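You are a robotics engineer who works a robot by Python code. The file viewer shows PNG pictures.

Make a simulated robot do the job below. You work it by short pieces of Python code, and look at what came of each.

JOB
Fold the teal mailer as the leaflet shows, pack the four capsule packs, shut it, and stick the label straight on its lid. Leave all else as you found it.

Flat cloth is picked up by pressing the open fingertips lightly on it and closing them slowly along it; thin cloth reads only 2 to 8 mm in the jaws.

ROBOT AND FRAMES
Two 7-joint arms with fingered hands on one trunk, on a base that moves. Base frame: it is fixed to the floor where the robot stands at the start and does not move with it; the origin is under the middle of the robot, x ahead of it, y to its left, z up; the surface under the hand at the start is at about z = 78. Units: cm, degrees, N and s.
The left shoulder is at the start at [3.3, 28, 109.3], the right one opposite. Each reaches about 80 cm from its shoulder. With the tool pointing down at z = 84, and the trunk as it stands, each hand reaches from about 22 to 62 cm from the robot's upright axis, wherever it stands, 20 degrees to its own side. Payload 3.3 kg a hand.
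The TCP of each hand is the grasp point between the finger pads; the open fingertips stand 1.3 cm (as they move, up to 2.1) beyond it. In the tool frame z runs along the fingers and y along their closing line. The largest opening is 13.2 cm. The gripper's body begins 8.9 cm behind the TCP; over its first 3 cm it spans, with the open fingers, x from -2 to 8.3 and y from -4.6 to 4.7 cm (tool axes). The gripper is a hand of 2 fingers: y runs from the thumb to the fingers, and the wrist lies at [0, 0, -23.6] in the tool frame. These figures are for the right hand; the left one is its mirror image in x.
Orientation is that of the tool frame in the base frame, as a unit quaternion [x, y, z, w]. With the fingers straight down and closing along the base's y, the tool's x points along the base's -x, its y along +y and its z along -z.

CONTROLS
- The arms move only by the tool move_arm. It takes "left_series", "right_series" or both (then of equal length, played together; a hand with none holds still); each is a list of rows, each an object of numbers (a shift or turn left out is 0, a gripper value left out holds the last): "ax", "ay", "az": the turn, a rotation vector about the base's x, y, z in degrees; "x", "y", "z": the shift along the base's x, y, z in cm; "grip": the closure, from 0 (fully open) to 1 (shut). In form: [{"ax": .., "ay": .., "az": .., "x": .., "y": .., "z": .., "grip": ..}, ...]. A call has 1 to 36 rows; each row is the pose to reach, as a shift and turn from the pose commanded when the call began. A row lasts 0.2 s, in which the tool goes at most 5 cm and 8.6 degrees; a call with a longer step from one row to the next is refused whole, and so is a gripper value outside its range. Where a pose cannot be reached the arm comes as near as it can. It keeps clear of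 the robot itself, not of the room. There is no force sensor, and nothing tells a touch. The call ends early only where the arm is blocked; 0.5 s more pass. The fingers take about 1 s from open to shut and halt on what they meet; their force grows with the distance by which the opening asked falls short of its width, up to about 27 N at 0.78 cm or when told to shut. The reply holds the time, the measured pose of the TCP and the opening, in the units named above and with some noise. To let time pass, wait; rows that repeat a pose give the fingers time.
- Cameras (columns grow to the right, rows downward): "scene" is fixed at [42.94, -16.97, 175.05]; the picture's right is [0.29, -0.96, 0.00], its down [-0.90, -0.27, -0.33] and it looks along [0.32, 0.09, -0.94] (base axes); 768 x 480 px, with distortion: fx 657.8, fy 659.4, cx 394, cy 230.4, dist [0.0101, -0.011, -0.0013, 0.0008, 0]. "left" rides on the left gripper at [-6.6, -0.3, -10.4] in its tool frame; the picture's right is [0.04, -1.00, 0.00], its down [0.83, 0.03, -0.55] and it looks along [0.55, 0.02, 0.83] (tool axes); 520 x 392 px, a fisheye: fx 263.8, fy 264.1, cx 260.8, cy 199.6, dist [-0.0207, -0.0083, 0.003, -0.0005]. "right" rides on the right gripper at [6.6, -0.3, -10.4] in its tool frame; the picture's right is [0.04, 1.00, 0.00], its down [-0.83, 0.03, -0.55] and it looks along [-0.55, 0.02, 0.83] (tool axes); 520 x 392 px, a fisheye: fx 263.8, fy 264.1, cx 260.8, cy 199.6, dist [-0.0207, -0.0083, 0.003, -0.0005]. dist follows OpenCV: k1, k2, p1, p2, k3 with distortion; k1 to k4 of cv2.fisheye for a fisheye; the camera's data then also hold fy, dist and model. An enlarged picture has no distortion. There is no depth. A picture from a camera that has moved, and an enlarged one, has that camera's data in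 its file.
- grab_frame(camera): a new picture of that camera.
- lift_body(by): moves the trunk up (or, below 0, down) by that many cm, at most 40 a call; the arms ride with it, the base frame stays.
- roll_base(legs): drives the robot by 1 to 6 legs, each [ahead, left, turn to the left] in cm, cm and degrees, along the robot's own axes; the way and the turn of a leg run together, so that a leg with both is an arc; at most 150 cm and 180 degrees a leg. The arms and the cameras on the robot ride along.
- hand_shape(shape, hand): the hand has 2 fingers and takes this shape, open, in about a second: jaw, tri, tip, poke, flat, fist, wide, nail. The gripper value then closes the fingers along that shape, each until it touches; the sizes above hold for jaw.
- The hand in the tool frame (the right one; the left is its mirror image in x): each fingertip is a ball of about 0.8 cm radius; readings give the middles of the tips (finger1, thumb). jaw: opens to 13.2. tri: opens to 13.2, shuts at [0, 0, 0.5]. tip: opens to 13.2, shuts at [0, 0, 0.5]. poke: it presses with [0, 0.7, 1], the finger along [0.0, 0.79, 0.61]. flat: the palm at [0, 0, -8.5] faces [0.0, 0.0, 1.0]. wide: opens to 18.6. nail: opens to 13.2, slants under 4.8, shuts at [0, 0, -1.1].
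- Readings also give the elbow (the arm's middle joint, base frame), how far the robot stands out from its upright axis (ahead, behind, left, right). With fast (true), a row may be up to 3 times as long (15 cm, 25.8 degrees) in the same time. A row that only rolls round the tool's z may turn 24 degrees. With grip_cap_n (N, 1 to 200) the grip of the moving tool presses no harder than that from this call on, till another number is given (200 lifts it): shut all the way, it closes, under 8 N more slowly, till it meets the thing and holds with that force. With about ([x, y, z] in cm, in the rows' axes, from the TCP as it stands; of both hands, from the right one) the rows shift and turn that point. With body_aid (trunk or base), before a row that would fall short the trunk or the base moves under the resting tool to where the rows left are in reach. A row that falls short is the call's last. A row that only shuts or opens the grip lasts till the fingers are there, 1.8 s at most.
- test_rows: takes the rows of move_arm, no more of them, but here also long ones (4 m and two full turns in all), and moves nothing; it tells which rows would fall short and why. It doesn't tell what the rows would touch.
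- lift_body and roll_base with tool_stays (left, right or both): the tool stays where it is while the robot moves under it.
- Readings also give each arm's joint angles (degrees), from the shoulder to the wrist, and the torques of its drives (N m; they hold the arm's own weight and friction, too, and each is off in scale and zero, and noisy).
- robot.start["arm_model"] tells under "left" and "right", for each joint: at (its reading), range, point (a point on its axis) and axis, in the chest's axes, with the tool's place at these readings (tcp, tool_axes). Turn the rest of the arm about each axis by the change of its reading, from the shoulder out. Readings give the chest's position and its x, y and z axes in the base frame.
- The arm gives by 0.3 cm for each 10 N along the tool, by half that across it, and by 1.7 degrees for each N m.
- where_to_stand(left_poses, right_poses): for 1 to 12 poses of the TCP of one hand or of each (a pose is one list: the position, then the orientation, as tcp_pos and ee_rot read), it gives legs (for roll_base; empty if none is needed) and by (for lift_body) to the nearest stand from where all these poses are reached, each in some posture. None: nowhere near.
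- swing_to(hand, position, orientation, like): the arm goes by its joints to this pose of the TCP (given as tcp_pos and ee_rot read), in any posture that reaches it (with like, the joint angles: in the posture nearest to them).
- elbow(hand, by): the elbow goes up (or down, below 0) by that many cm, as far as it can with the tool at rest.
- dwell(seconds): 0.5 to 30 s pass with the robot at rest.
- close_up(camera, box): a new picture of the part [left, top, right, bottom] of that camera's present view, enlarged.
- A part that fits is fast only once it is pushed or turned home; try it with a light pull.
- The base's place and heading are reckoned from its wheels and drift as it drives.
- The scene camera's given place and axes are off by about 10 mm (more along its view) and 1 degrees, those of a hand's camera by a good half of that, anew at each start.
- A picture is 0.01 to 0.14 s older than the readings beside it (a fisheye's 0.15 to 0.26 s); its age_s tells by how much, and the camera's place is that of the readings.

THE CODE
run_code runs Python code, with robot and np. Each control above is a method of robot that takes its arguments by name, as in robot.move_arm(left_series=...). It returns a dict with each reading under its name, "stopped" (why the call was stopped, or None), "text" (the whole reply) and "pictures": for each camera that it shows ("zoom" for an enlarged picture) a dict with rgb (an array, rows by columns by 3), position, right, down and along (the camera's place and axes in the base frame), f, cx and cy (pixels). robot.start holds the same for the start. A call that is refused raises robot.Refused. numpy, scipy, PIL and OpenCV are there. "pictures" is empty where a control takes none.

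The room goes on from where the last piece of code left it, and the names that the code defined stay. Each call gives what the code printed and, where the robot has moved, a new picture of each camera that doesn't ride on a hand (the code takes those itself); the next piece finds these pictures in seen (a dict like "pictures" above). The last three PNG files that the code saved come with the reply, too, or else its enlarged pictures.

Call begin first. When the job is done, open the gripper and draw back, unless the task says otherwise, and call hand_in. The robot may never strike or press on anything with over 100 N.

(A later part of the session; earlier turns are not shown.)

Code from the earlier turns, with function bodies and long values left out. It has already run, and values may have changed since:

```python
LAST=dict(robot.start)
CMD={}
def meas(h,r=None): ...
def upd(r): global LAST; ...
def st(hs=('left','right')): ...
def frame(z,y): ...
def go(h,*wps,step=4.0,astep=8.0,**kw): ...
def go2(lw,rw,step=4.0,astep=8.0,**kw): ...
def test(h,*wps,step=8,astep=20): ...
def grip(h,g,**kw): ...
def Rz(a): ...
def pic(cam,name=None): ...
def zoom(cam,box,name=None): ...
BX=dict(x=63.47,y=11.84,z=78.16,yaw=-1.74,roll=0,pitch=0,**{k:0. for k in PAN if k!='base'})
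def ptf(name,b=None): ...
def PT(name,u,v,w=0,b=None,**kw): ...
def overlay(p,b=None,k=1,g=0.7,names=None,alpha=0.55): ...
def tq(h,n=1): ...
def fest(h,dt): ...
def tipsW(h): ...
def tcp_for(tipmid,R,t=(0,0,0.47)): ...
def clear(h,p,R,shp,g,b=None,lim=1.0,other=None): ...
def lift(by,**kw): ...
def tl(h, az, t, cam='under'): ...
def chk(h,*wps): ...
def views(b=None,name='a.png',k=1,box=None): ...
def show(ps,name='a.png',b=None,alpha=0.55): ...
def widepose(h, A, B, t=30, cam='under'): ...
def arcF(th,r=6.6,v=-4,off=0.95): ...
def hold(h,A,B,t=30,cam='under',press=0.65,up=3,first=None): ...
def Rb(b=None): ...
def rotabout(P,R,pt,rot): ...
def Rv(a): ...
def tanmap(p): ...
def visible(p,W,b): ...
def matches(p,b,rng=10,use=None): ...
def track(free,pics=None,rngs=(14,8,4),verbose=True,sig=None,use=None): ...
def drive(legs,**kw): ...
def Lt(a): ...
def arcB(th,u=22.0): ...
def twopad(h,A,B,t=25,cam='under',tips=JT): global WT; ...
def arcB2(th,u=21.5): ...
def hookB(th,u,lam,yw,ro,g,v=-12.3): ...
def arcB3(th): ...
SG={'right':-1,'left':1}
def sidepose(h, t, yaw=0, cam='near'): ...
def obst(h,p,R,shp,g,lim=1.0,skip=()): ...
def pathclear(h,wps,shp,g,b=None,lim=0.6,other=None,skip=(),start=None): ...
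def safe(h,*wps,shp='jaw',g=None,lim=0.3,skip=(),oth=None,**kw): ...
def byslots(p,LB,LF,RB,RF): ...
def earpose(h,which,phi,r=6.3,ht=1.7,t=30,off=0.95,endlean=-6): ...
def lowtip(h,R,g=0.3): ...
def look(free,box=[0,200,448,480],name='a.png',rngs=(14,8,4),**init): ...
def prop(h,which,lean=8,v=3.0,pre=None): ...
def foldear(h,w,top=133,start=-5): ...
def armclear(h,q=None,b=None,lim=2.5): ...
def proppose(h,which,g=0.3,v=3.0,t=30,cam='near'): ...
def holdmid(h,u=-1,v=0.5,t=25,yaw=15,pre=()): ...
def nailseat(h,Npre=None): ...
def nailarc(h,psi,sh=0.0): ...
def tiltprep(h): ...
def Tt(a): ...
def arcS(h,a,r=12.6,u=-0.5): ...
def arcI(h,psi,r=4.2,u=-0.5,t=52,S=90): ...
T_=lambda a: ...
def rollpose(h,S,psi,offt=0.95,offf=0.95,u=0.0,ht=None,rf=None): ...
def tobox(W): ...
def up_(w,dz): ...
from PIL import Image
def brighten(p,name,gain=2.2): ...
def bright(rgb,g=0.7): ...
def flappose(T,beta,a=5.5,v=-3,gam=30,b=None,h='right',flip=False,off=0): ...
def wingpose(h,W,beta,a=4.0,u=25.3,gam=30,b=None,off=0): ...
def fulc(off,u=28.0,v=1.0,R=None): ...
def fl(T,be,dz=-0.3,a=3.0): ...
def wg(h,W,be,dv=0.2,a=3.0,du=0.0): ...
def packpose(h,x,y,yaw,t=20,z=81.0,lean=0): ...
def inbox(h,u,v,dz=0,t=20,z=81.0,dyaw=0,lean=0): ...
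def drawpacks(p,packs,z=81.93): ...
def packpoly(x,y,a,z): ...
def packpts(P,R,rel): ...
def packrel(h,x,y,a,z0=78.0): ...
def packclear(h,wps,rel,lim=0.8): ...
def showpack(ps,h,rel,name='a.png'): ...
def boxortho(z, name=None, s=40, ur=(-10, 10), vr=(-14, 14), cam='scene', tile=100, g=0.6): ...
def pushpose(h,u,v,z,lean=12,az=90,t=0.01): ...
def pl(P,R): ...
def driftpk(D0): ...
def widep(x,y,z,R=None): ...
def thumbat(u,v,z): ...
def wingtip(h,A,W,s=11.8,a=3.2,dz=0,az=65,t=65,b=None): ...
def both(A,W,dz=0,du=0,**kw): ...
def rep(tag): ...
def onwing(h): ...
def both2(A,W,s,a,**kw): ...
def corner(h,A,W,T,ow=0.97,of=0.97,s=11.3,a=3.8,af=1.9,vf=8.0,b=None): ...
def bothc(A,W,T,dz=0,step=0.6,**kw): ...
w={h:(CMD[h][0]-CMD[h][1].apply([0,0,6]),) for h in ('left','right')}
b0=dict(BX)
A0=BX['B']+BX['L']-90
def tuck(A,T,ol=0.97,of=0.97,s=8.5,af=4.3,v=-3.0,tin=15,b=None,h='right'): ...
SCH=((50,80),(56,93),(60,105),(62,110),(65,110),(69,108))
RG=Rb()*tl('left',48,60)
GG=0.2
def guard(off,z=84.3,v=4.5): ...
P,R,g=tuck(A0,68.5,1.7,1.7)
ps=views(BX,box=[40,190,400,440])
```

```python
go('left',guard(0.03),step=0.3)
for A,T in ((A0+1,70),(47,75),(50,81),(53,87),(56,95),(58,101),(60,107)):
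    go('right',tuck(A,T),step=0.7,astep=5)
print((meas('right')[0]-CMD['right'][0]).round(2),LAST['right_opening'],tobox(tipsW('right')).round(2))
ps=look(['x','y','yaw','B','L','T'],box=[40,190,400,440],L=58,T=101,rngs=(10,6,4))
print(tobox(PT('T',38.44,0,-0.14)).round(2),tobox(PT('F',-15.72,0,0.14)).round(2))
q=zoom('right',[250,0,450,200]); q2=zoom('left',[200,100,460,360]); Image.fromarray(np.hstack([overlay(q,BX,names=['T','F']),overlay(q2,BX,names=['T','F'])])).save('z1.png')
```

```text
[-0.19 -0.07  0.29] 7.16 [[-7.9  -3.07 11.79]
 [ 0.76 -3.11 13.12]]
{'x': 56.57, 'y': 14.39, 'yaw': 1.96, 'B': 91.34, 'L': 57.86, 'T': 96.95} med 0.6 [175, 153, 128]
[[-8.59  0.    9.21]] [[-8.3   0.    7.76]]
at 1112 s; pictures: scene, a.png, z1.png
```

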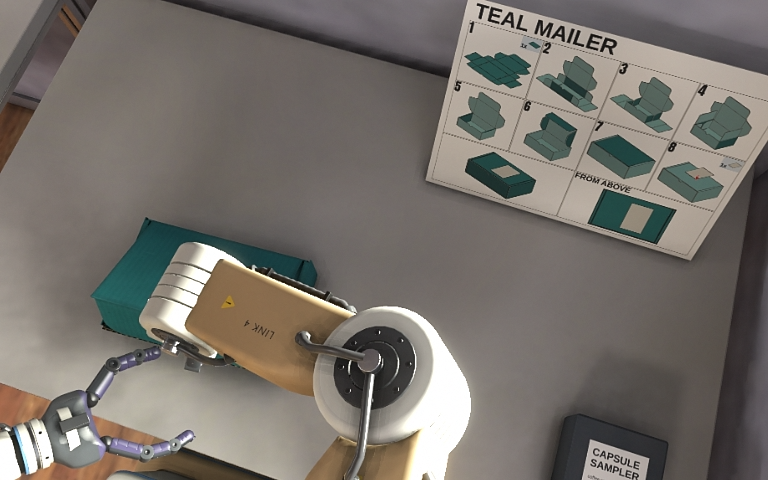

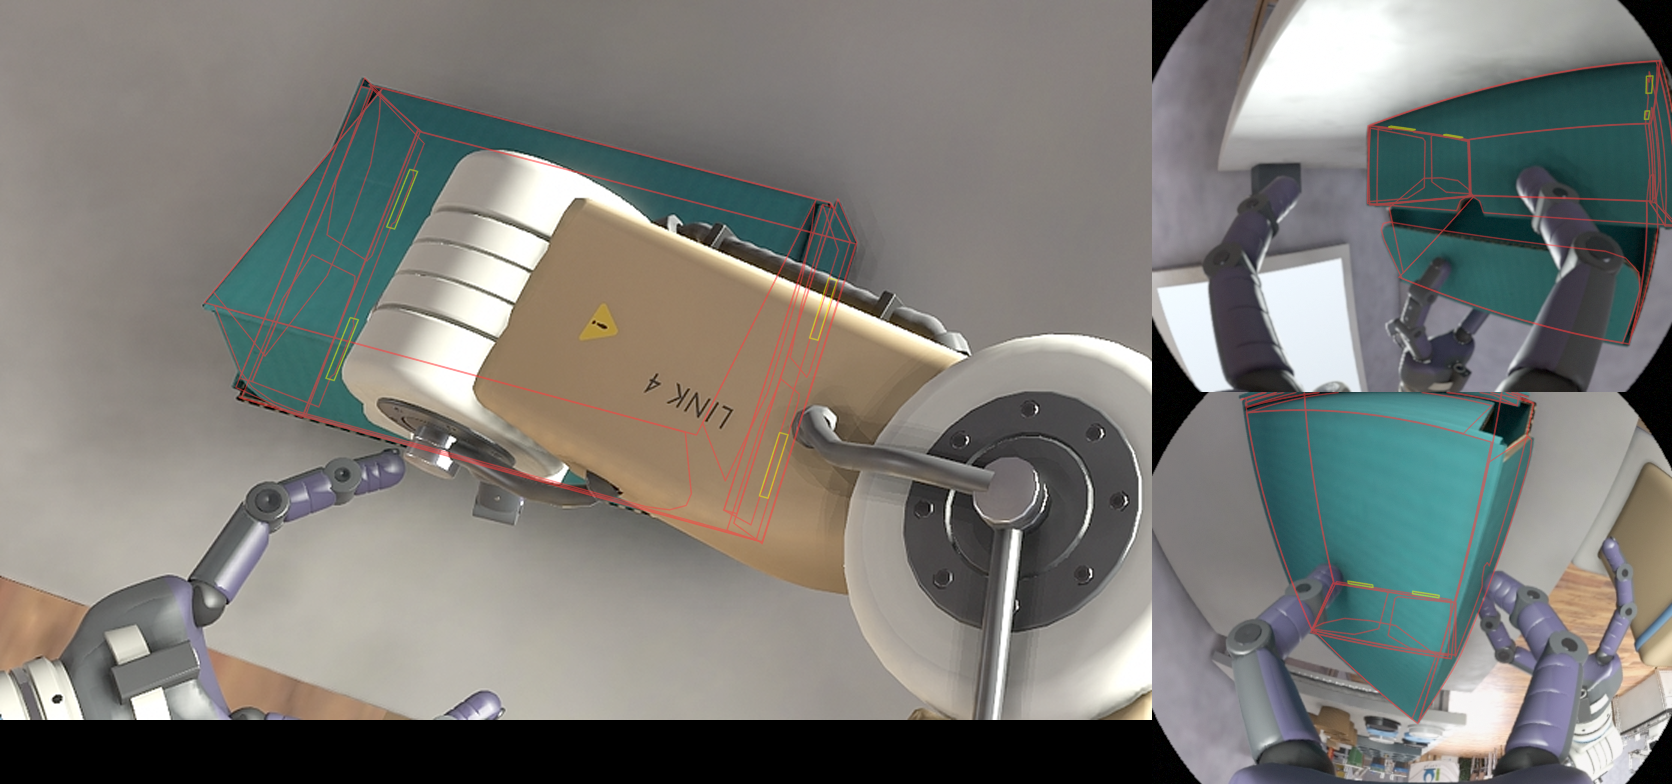

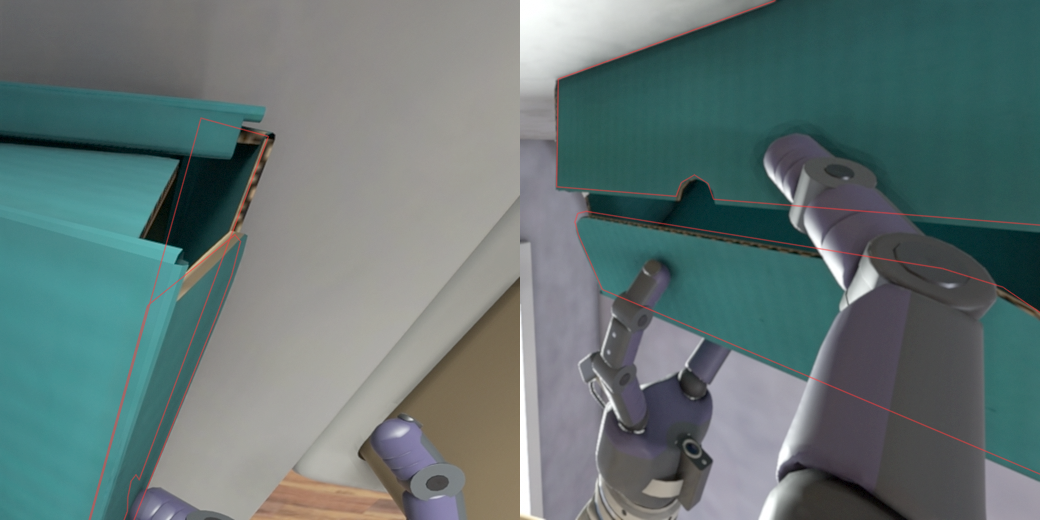

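```python
for A,T in ((60.5,112),(61,118)):
    go('right',tuck(A,T),step=0.7,astep=5)
print((meas('right')[0]-CMD['right'][0]).round(2),LAST['right_opening'],tobox(tipsW('right')).round(2))
ps=look(['x','y','yaw','B','L','T'],box=[40,190,400,440],L=59,T=106,rngs=(8,5,3))
print(tobox(PT('T',38.44,0,-0.14)).round(2),tobox(PT('F',-15.72,0,0.14)).round(2))
q=zoom('right',[250,0,450,200]); q2=zoom('left',[200,100,460,360]); Image.fromarray(np.hstack([overlay(q,BX,names=['T','F']),overlay(q2,BX,names=['T','F'])])).save('z1.png')
```

```text
[-0.12  0.    0.17] 6.25 [[-7.17 -2.98 11.13]
 [ 0.61 -2.98 12.97]]
{'x': 57.16, 'y': 14.5, 'yaw': 2.23, 'B': 92.64, 'L': 58.32, 'T': 104.43} med 0.41 [162, 147, 134]
[[-7.92  0.    8.39]] [[-8.3  -0.    7.76]]
at 1113 s; pictures: scene, a.png, z1.png
```

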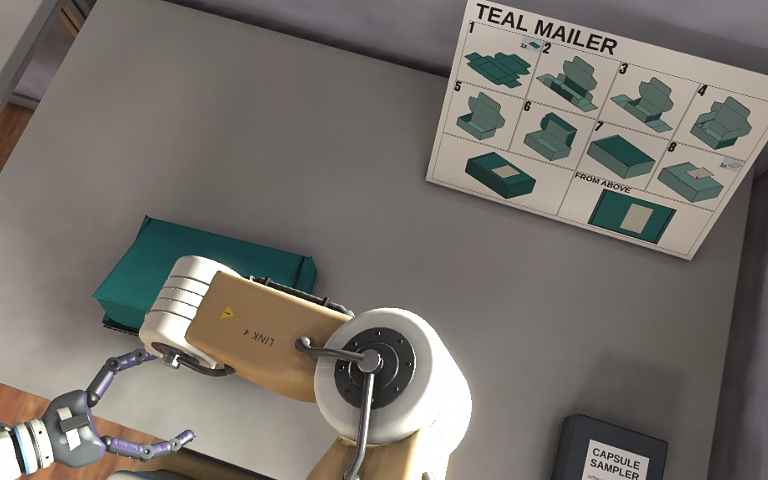

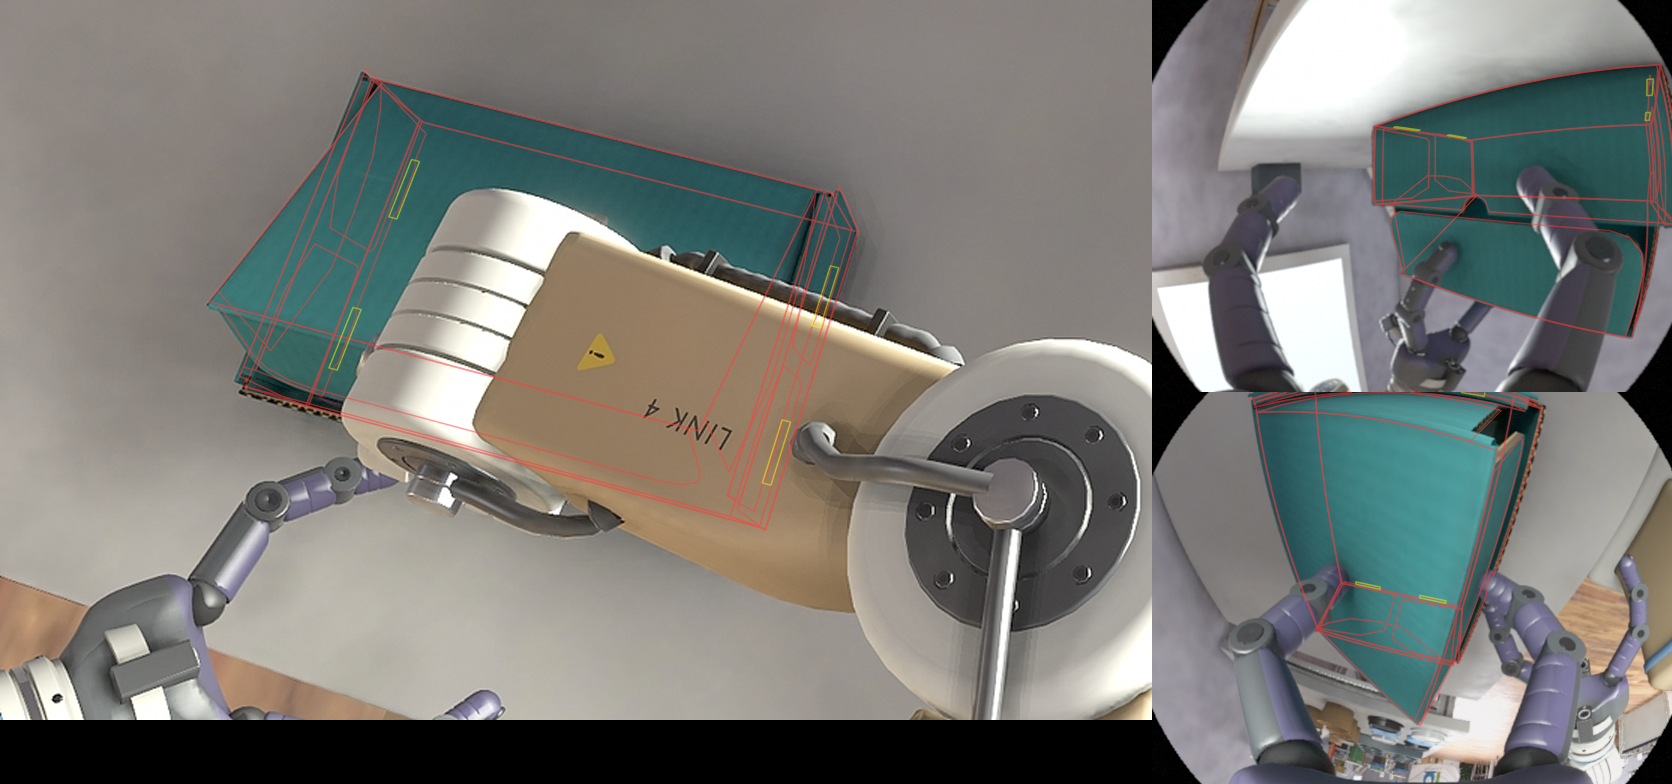

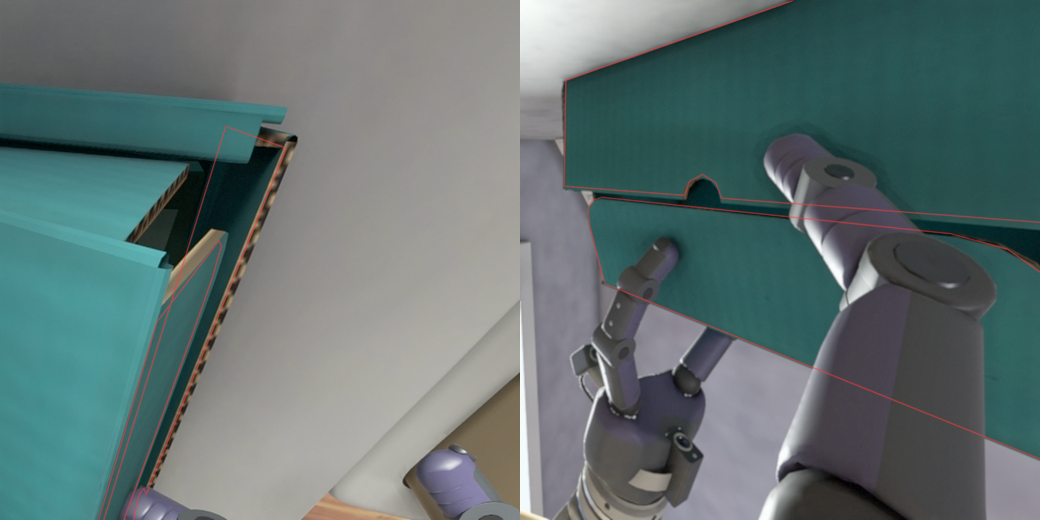

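```python
go2([up_((guard(0.03)[0]+[0.3,0,0],RG,GG),0)],[tuck(63,118)],step=0.7,astep=5)
for A,T in ((66,117),(69,114)):
    go('right',tuck(A,T),step=0.7,astep=5)
print((meas('right')[0]-CMD['right'][0]).round(2),LAST['right_opening'],tobox(tipsW('right')).round(2))
BX.update(x=56.95,B=91.8)
ps=look(['x','y','yaw','L','T','F'],box=[40,190,400,440],L=67,T=102,rngs=(8,5,3))
print(tobox(PT('T',38.44,0,-0.14)).round(2),tobox(PT('F',-15.72,0,0.14)).round(2))
q=zoom('right',[250,0,450,200]); q2=zoom('left',[200,100,460,360]); Image.fromarray(np.hstack([overlay(q,BX,names=['T','F']),overlay(q2,BX,names=['T','F'])])).save('z1.png')
```

```text
[ 0.04 -0.09  0.25] 6.63 [[-8.07 -3.04  9.27]
 [-0.18 -3.16 11.99]]
{'x': 57.43, 'y': 14.47, 'yaw': 1.1, 'L': 66.56, 'T': 101.66, 'F': 86.82} med 0.47 [174, 140, 142]
[[-8.1   0.    6.45]] [[-8.24 -0.    7.77]]
at 1115 s; pictures: scene, a.png, z1.png
```

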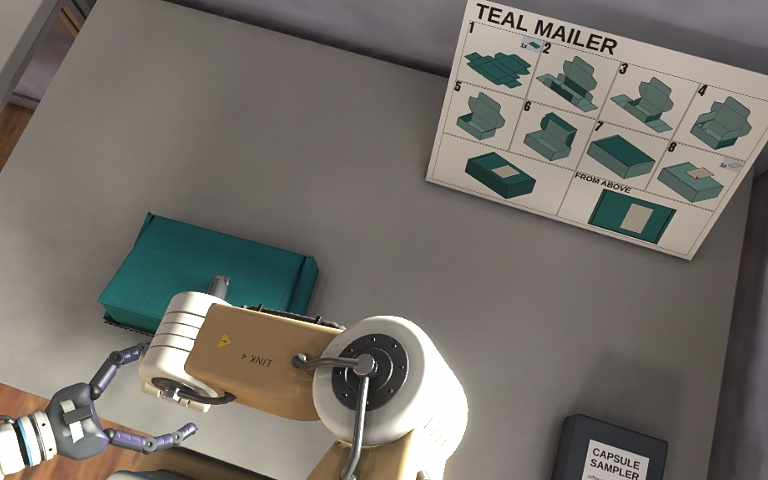

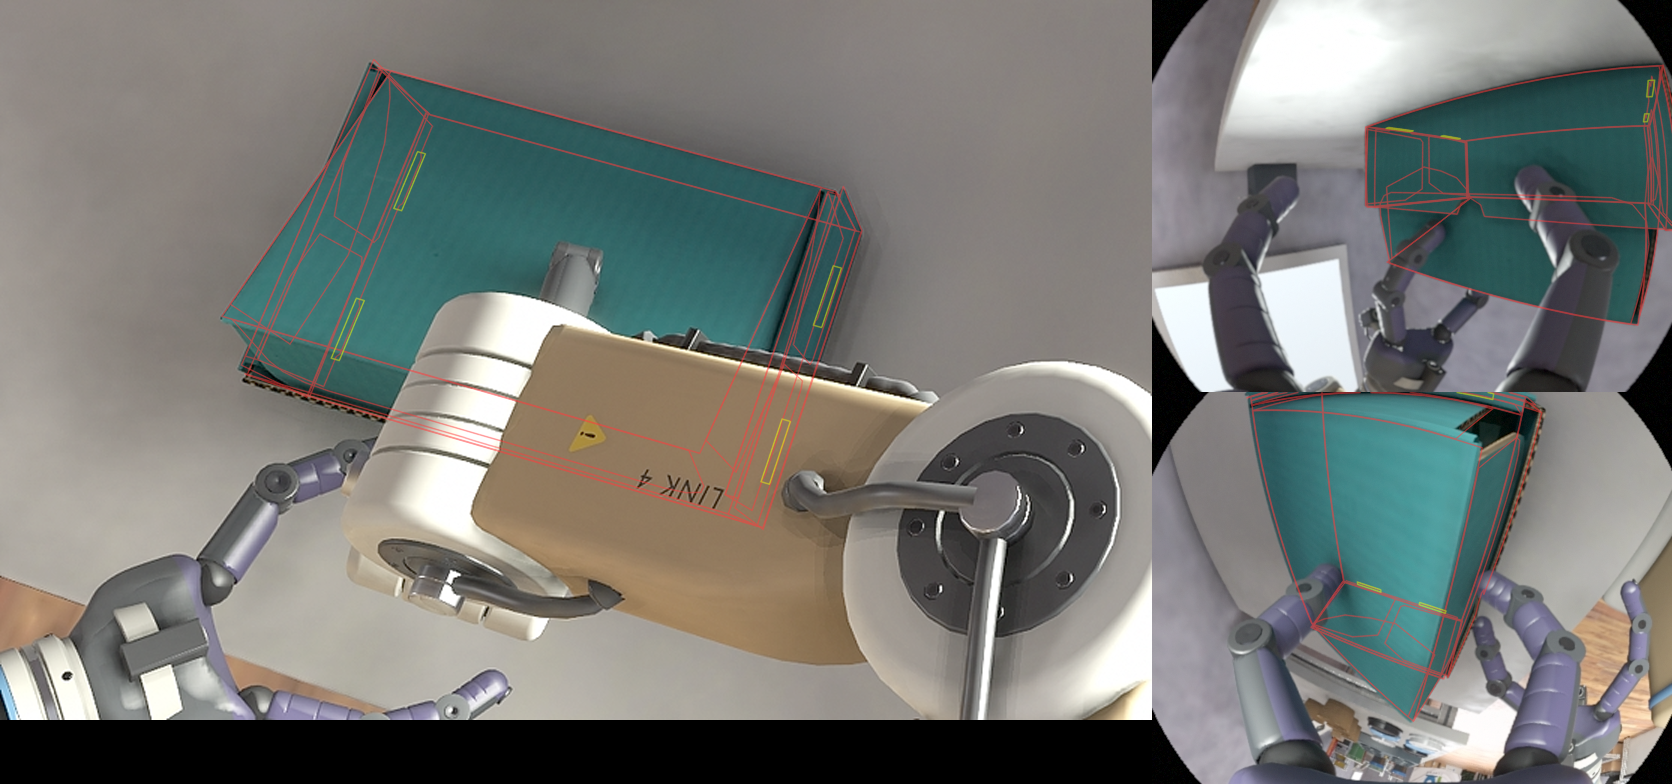

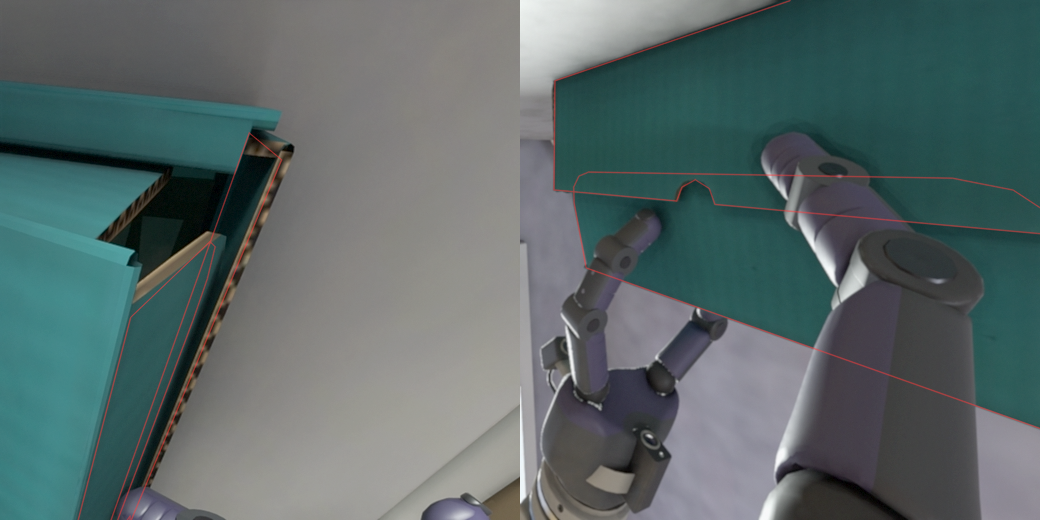

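```python
b0=dict(BX,x=BX['x']-0.1); h='right'
Rl,tl_=ptf('L',b0); q=Rl.T@(tipsW(h)[1]-tl_); print(q); s0=q[0]-15.74; v0=q[1]
def lidpress(A,fu,fz,s=None,v=None,ol=0.97,tin=15):
    b=dict(b0,L=A+90-b0['B']); Tq=PT('L',15.74+(s or s0),v0 if v is None else v,-ol,b=b); Q=PT('base',fu,v0 if v is None else v,fz,b=b)
    d=np.linalg.norm(Q-Tq); y=(Q-Tq)/d; ev=Rz(b['yaw']).apply([0,1,0]); z=np.cross(y,ev); z*=-np.sign(z[2])
    z=z*np.cos(np.radians(tin))+ev*np.sin(np.radians(tin)); R=frame(z,y)
    return (Tq+Q)/2-R.apply([0,0,0.47]),R,float(np.clip(1-(d-1.6)/13.2,0,1))
for A,fu,fz in ((70,-8.6,9.6),(71,-9.5,10.0),(74,-10,10.6),(77,-10,10.6),(80,-10,10.6)):
    go(h,lidpress(A,fu,fz),step=0.5,astep=5); print(A,(meas(h)[0]-CMD[h][0]).round(2),(meas('left')[0]-CMD['left'][0]).round(2))
ps=look(['x','y','yaw','L','T','F'],box=[40,190,400,440],L=77,T=96,rngs=(8,5,3))
print(tobox(PT('T',38.44,0,-0.14)).round(2),tobox(PT('F',-15.72,0,0.14)).round(2))
q=zoom('right',[250,0,450,200]); q2=zoom('left',[200,100,460,360]); Image.fromarray(np.hstack([overlay(q,BX,names=['T','F']),overlay(q2,BX,names=['T','F'])])).save('z1.png')
```

```text
[24.72 -3.14 -0.97]
70 [-0.23 -0.08  0.34] [-0.08  0.26 -0.1 ]
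71 [-0.13 -0.01  0.24] [-0.09  0.26 -0.1 ]
74 [-0.11 -0.09  0.27] [-0.09  0.26 -0.1 ]
77 [0.03 0.05 0.21] [-0.09  0.26 -0.1 ]
80 [-0.09 -0.05  0.18] [-0.1   0.26 -0.1 ]
{'x': 57.45, 'y': 14.55, 'yaw': 1.02, 'L': 77.46, 'T': 96.65, 'F': 85.08} med 0.34 [183, 141, 145]
[[-8.19  0.    3.52]] [[-8.48 -0.    7.75]]
at 1119 s; pictures: scene, a.png, z1.png
```

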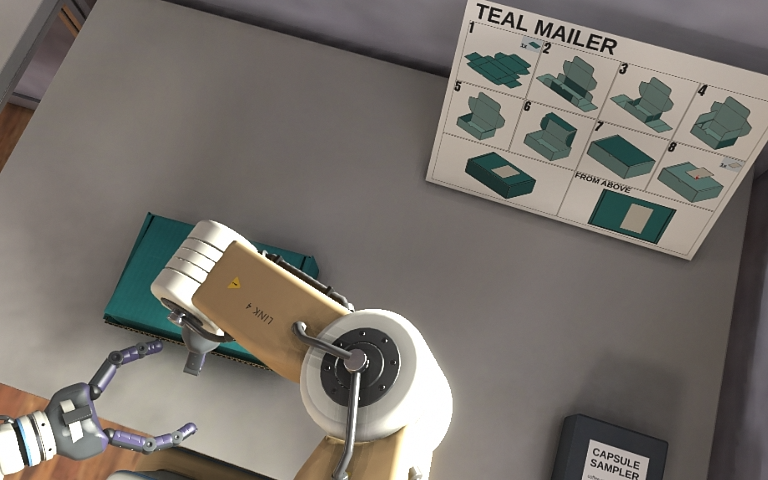

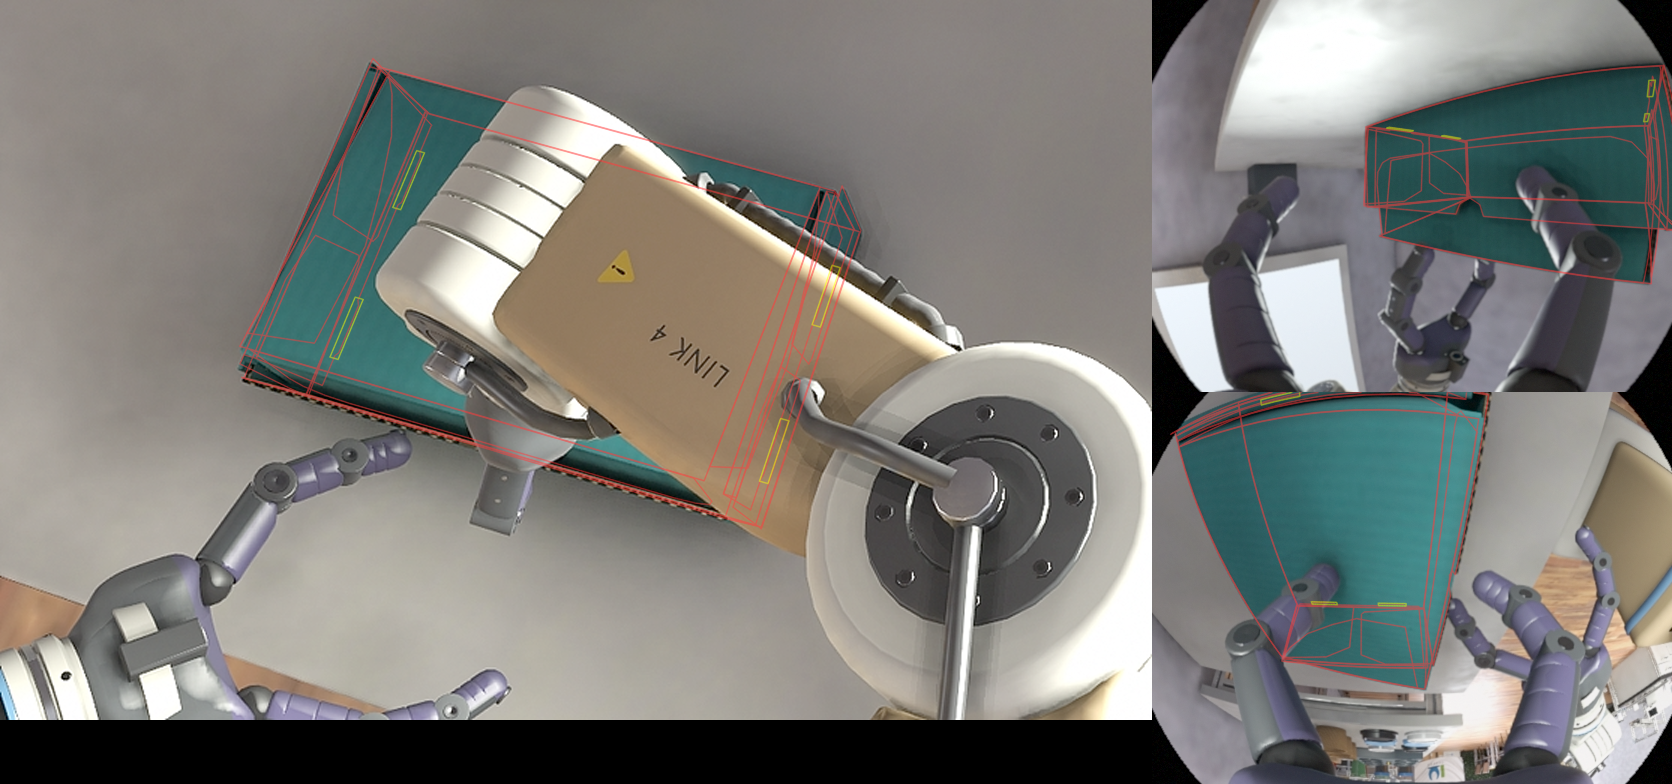

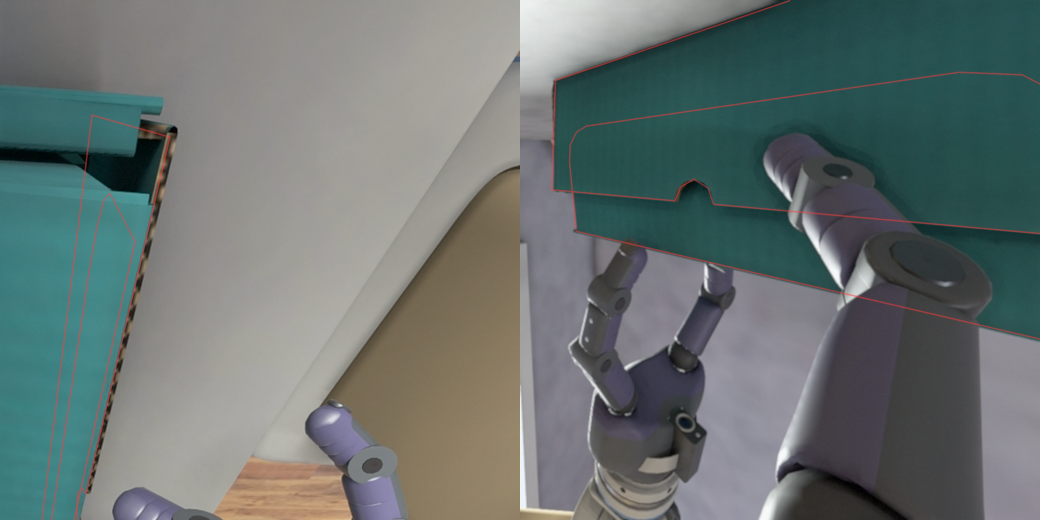

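```python
t0=tq(h,2)
for A in (82,84,86,88,90,91.5):
    go(h,lidpress(A,-10,10.6),step=0.5,astep=5); e=meas(h)[0]-CMD[h][0]; print(A,e.round(2),tobox(tipsW(h)[1]).round(2),fest(h,np.array(LAST[h+'_joint torques'])-t0).round(1))
    if e[2]>0.6: break
ps=look(['x','y','yaw','L','F'],box=[40,190,400,440],L=87,T=91,rngs=(8,5,3))
q=zoom('right',[250,0,450,200]); q2=zoom('left',[200,100,460,360]); Image.fromarray(np.hstack([overlay(q,BX,names=['L','F']),overlay(q2,BX,names=['L','F'])])).save('z1.png')
```

```text
82 [0.   0.05 0.19] [[-1.04 -3.24 10.17]] [ 1.  -0.6 -0.6]
84 [-0.01  0.05  0.19] [[-1.21 -3.27  9.89]] [ 0.6 -0.8  0.3]
86 [0.01 0.01 0.24] [[-1.21 -3.21  9.74]] [ 0.2  0.3 -0.3]
88 [-0.15 -0.11  0.23] [[-1.47 -3.34  9.26]] [-0.5 -0.2 -1.8]
90 [-0.03  0.05  0.17] [[-1.57 -3.21  8.89]] [-2.3 -0.8  0.5]
91.5 [0.11 0.04 0.12] [[-1.46 -3.22  8.62]] [-1.9  0.6  0.5]
{'x': 57.62, 'y': 14.58, 'yaw': 1.25, 'L': 88.21, 'F': 84.22} med 0.28 [144, 157, 115]
at 1124 s; pictures: scene, a.png, z1.png
```

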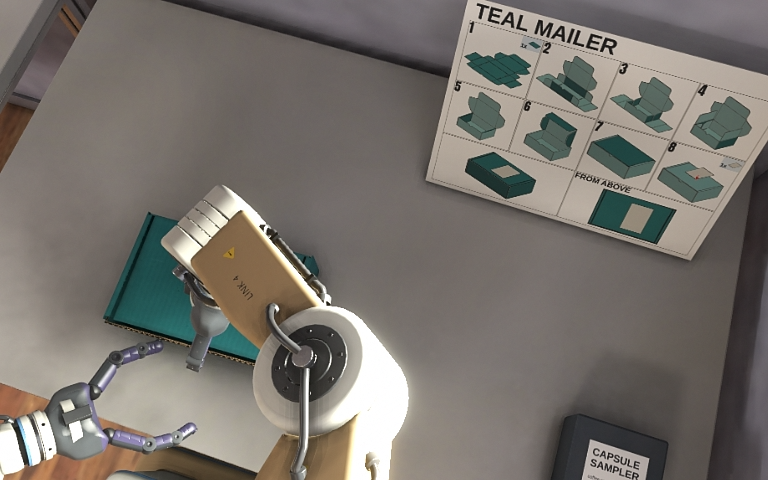

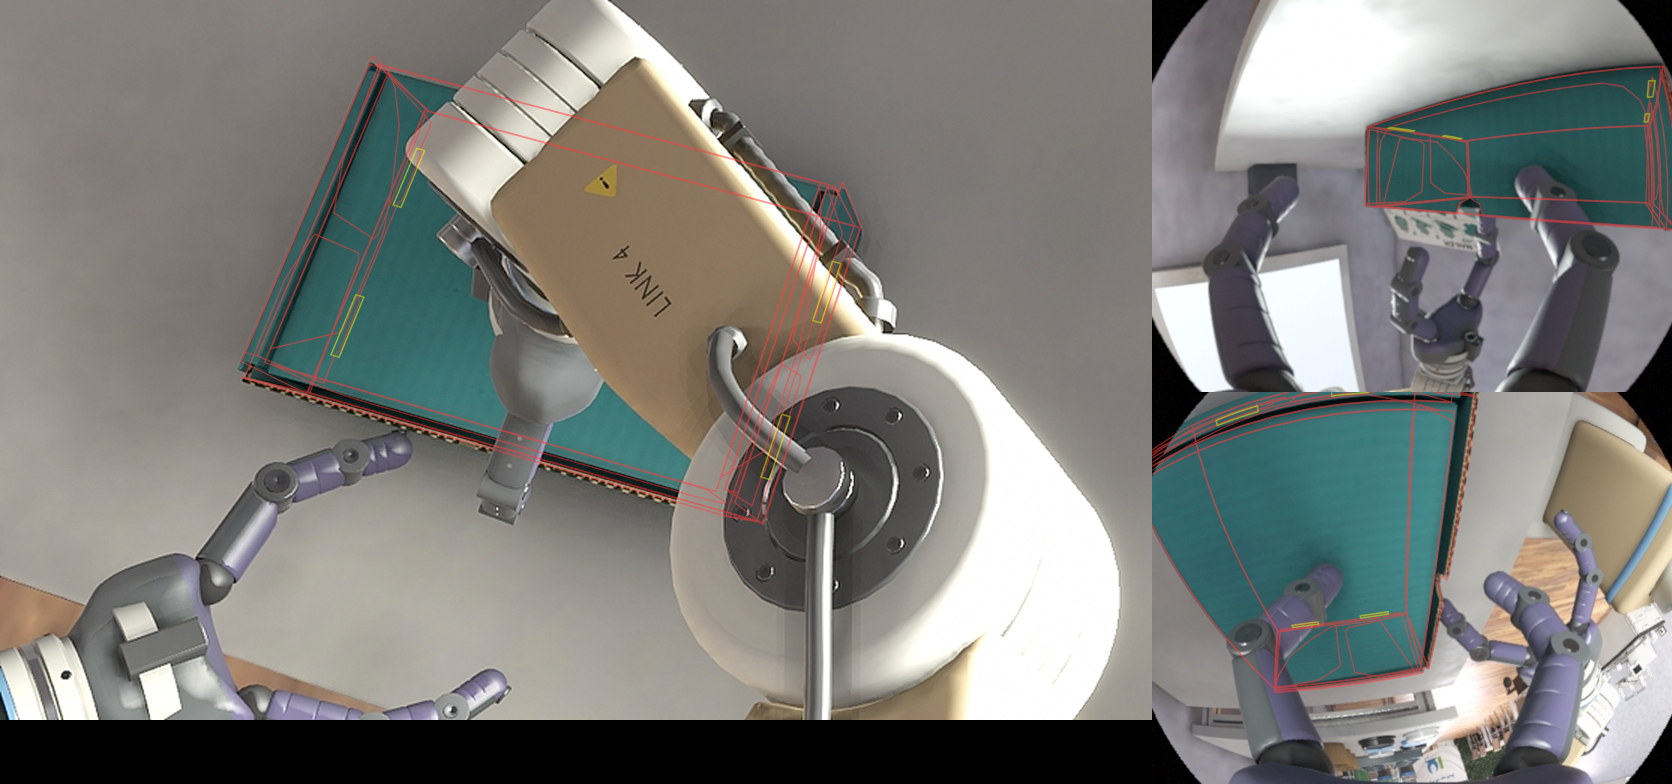

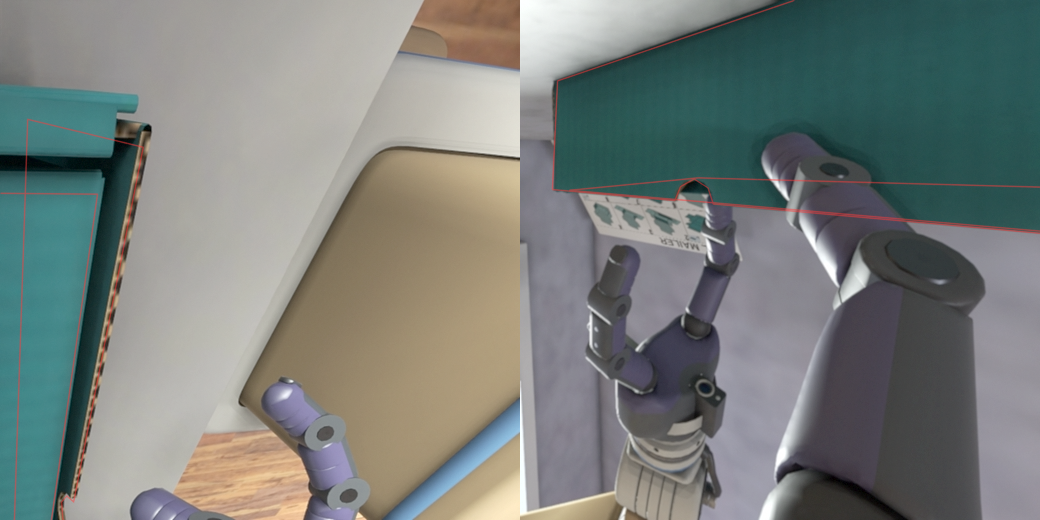

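```python
for A in (93,94.5):
    go(h,lidpress(A,-10,10.6),step=0.5,astep=5); e=meas(h)[0]-CMD[h][0]; print(A,e.round(2),tobox(tipsW(h)[1]).round(2),fest(h,np.array(LAST[h+'_joint torques'])-t0).round(1))
tl0=tq('left',2)
for k in range(3):
    P,R_=CMD['left']; go('left',(P+Rb().apply([0.2,0,0]),R_)); print((meas('left')[0]-CMD['left'][0]).round(2),tobox(tipsW('left')[1]).round(2),fest('left',np.array(LAST['left_joint torques'])-tl0).round(1))
BX.update(x=57.45,F=88)
ps=look(['x','y','yaw','L','F'],box=[40,190,400,440],L=89.5,T=90,rngs=(8,5,3))
q=zoom('right',[250,0,450,200]); Image.fromarray(bright(q['rgb'])).save('z1.png')
```

```text
93 [0.13 0.05 0.29] [[-1.49 -3.29  8.67]] [-2.2  1.2  5.6]
94.5 [ 0.13 -0.06  0.54] [[-1.52 -3.39  8.72]] [-2.3 -1.9  8.6]
[-0.19  0.18 -0.12] [[-9.64  4.5   5.94]] [-0.9 -0.8 -2.2]
[-0.34  0.34 -0.11] [[-9.52  4.5   5.94]] [-2.4  1.5  0.9]
[-0.35  0.1  -0.12] [[-9.26  4.35  5.94]] [-3.5  2.   1.4]
{'x': 57.98, 'y': 14.6, 'yaw': 0.62, 'L': 87.76, 'F': 85.27} med 0.52 [150, 155, 114]
at 1129 s; pictures: scene, a.png, z1.png
```

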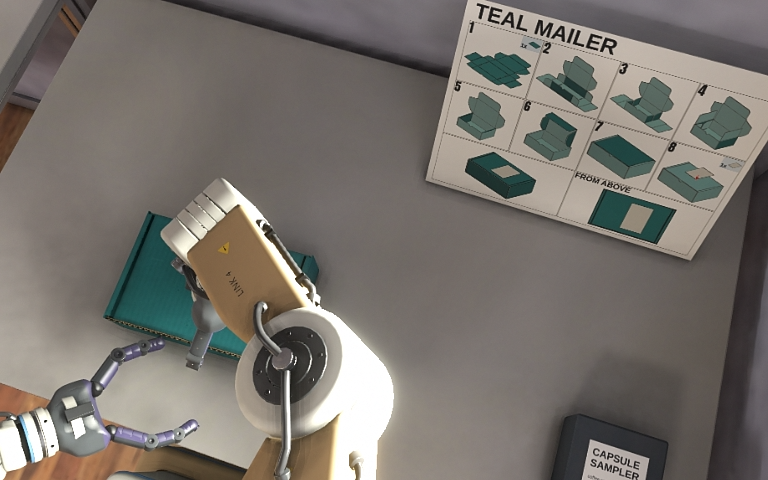

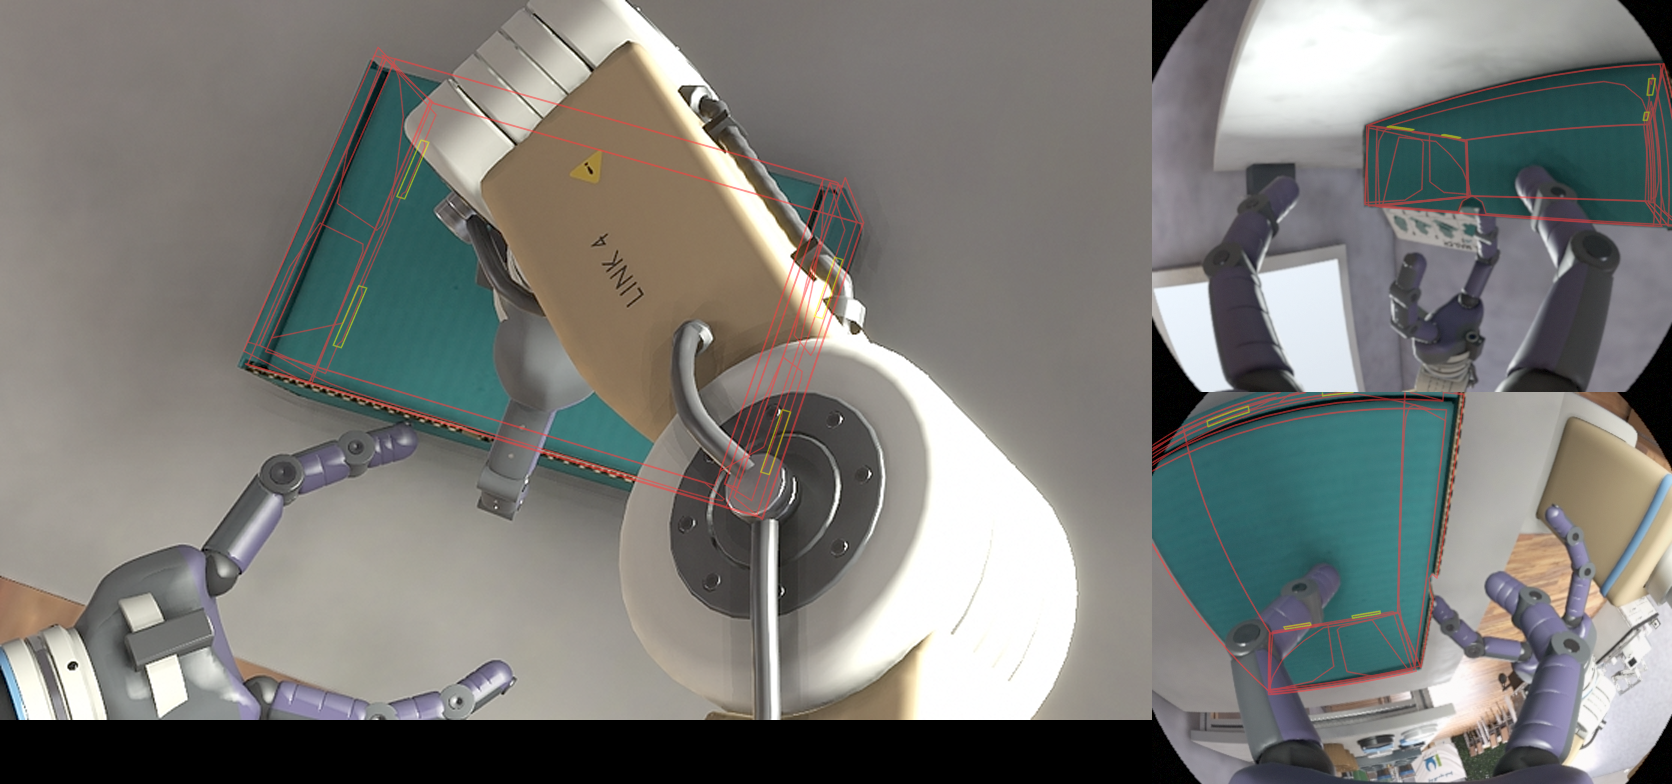

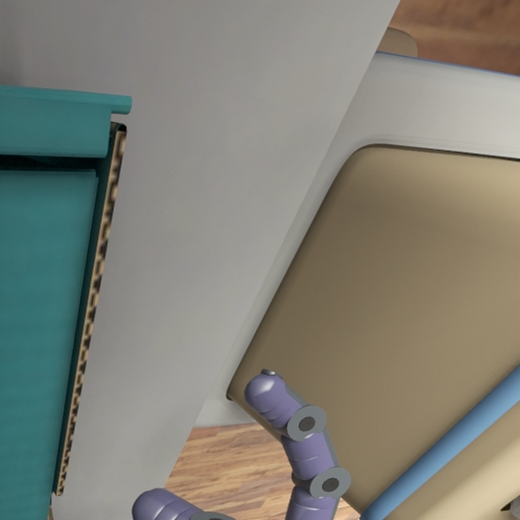

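```python
BX.update(x=57.45,y=14.5,yaw=1.0,F=90,L=88.5)
upd(robot.dwell(seconds=20))
P,R_=CMD['left']; go('left',(P+[-2,1,0],R_),step=0.5)
P,R_=CMD['right']; go('right',(P+[0,0,1.0],R_),step=0.25); go('right',(P+[0,0,4.0],R_),step=1)
safe('left',([43,30,90],tl('left',55,60)),lim=0.3)
safe('right',([52,-8,94],tl('right',70,45)),lim=0.5); upd(robot.dwell(seconds=5))
ps=track(['x','y','yaw','B','F','L'],[zoom('scene',[80,200,340,390]),pic('left'),pic('right')],rngs=(8,4,3),sig={'B':2,'F':2}); show(ps,'a.png')
_=boxortho(86.0,'r1.png',s=45)
```

```text
{'x': 57.35, 'y': 14.43, 'yaw': 1.08, 'B': 90.4, 'F': 90.19, 'L': 88.3} med 0.29 [261, 355, 391]
at 1161 s; pictures: scene, a.png, r1.png
```

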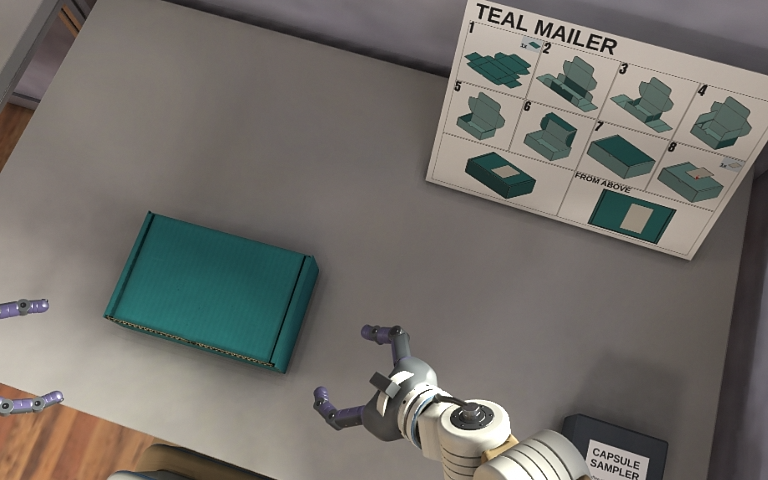

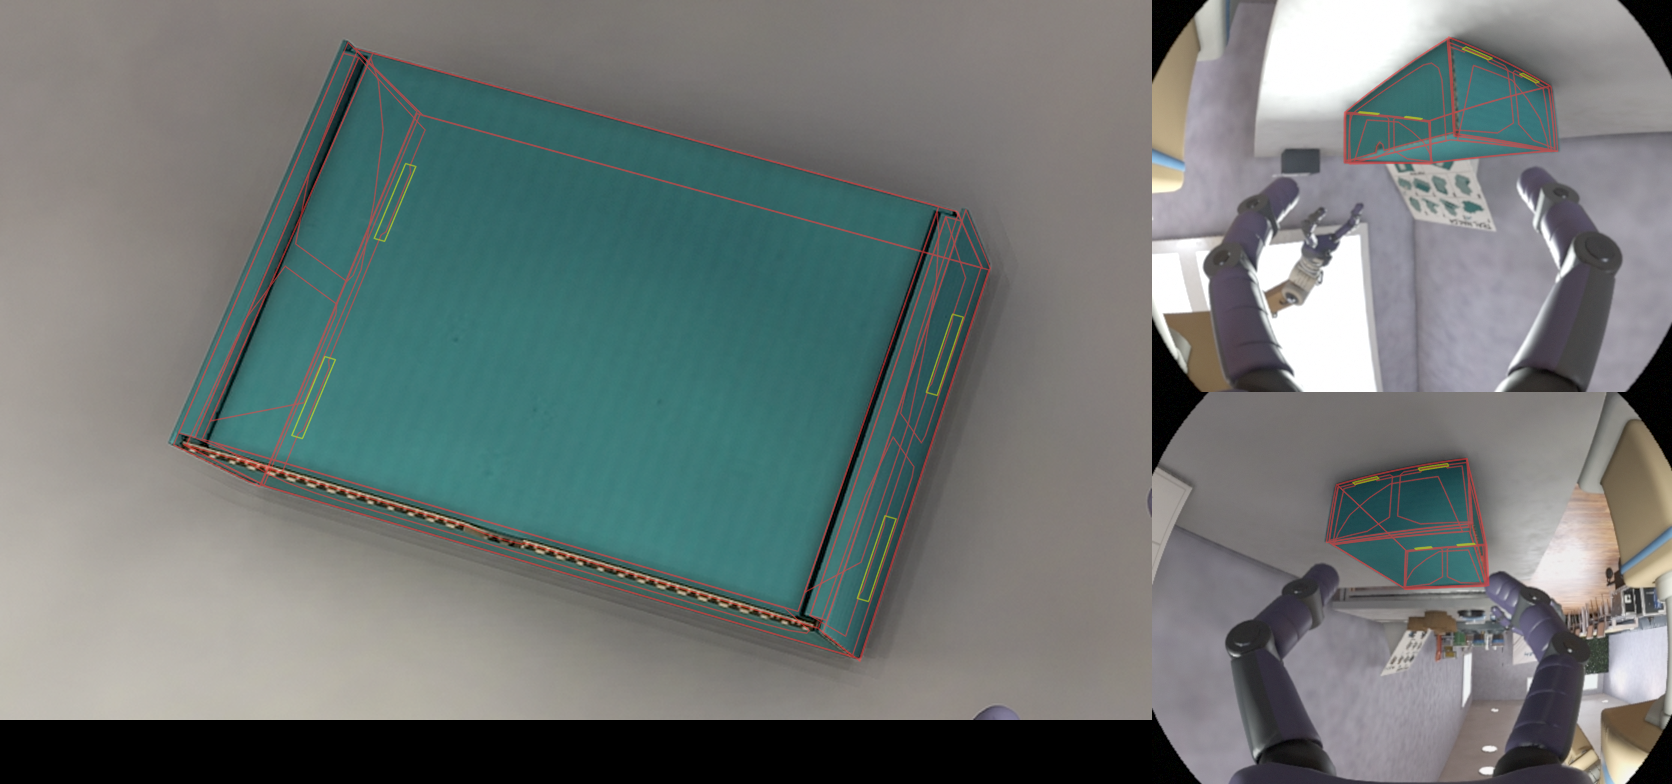

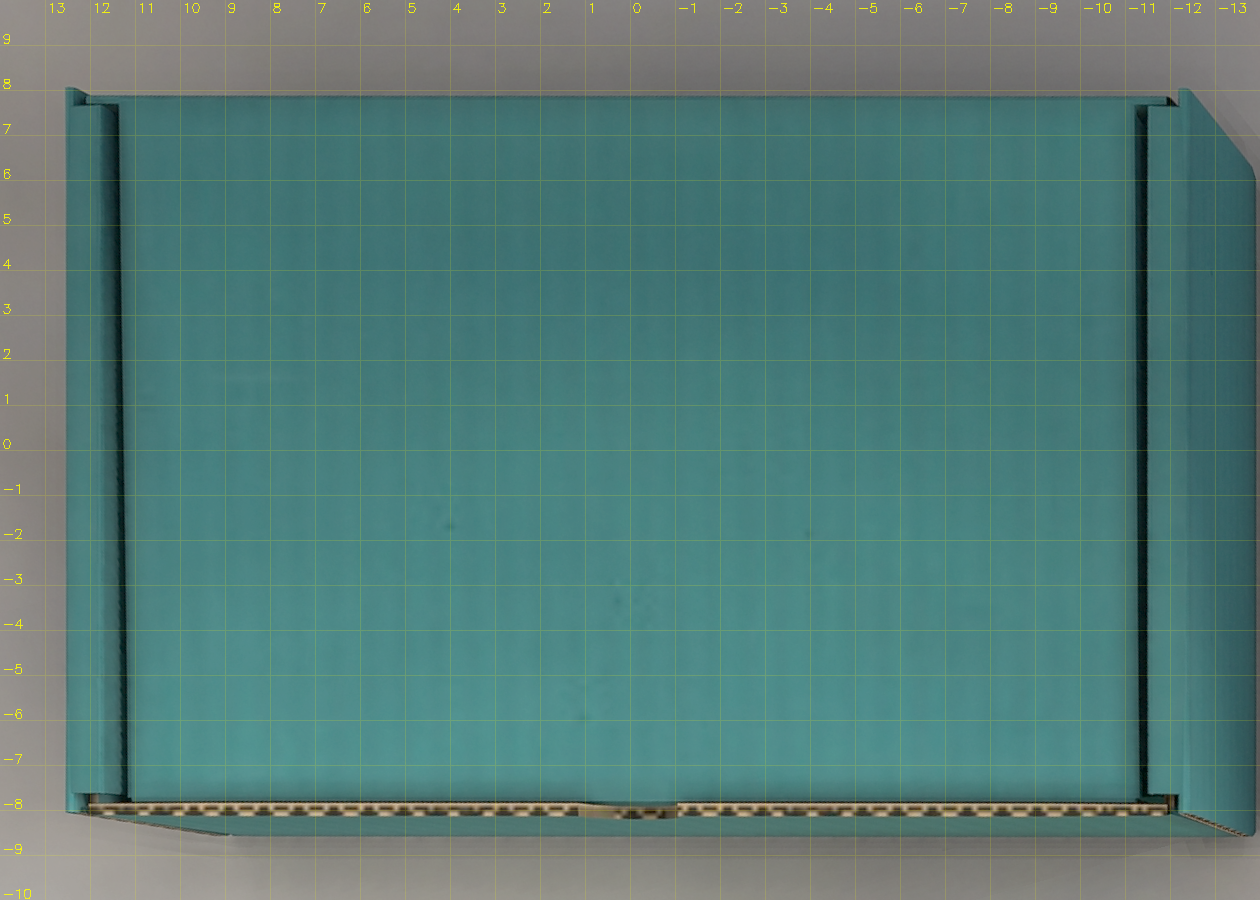

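```python
BX.update(B=91.5,L=89.8,F=90,T=90,WL=90,WR=90)
p=zoom('scene',[570,165,698,255]); Image.fromarray(bright(p['rgb'])).save('z1.png'); PLf=p
p=zoom('scene',[540,385,692,480]); Image.fromarray(bright(p['rgb'])).save('z2.png')
p=zoom('scene',[455,140,551,210]); p2=zoom('scene',[650,150,746,210]); Image.fromarray(np.hstack([bright(p['rgb']),bright(p2['rgb'])])).save('z3.png')
```

```text
at 1161 s; pictures: z1.png, z2.png, z3.png
```

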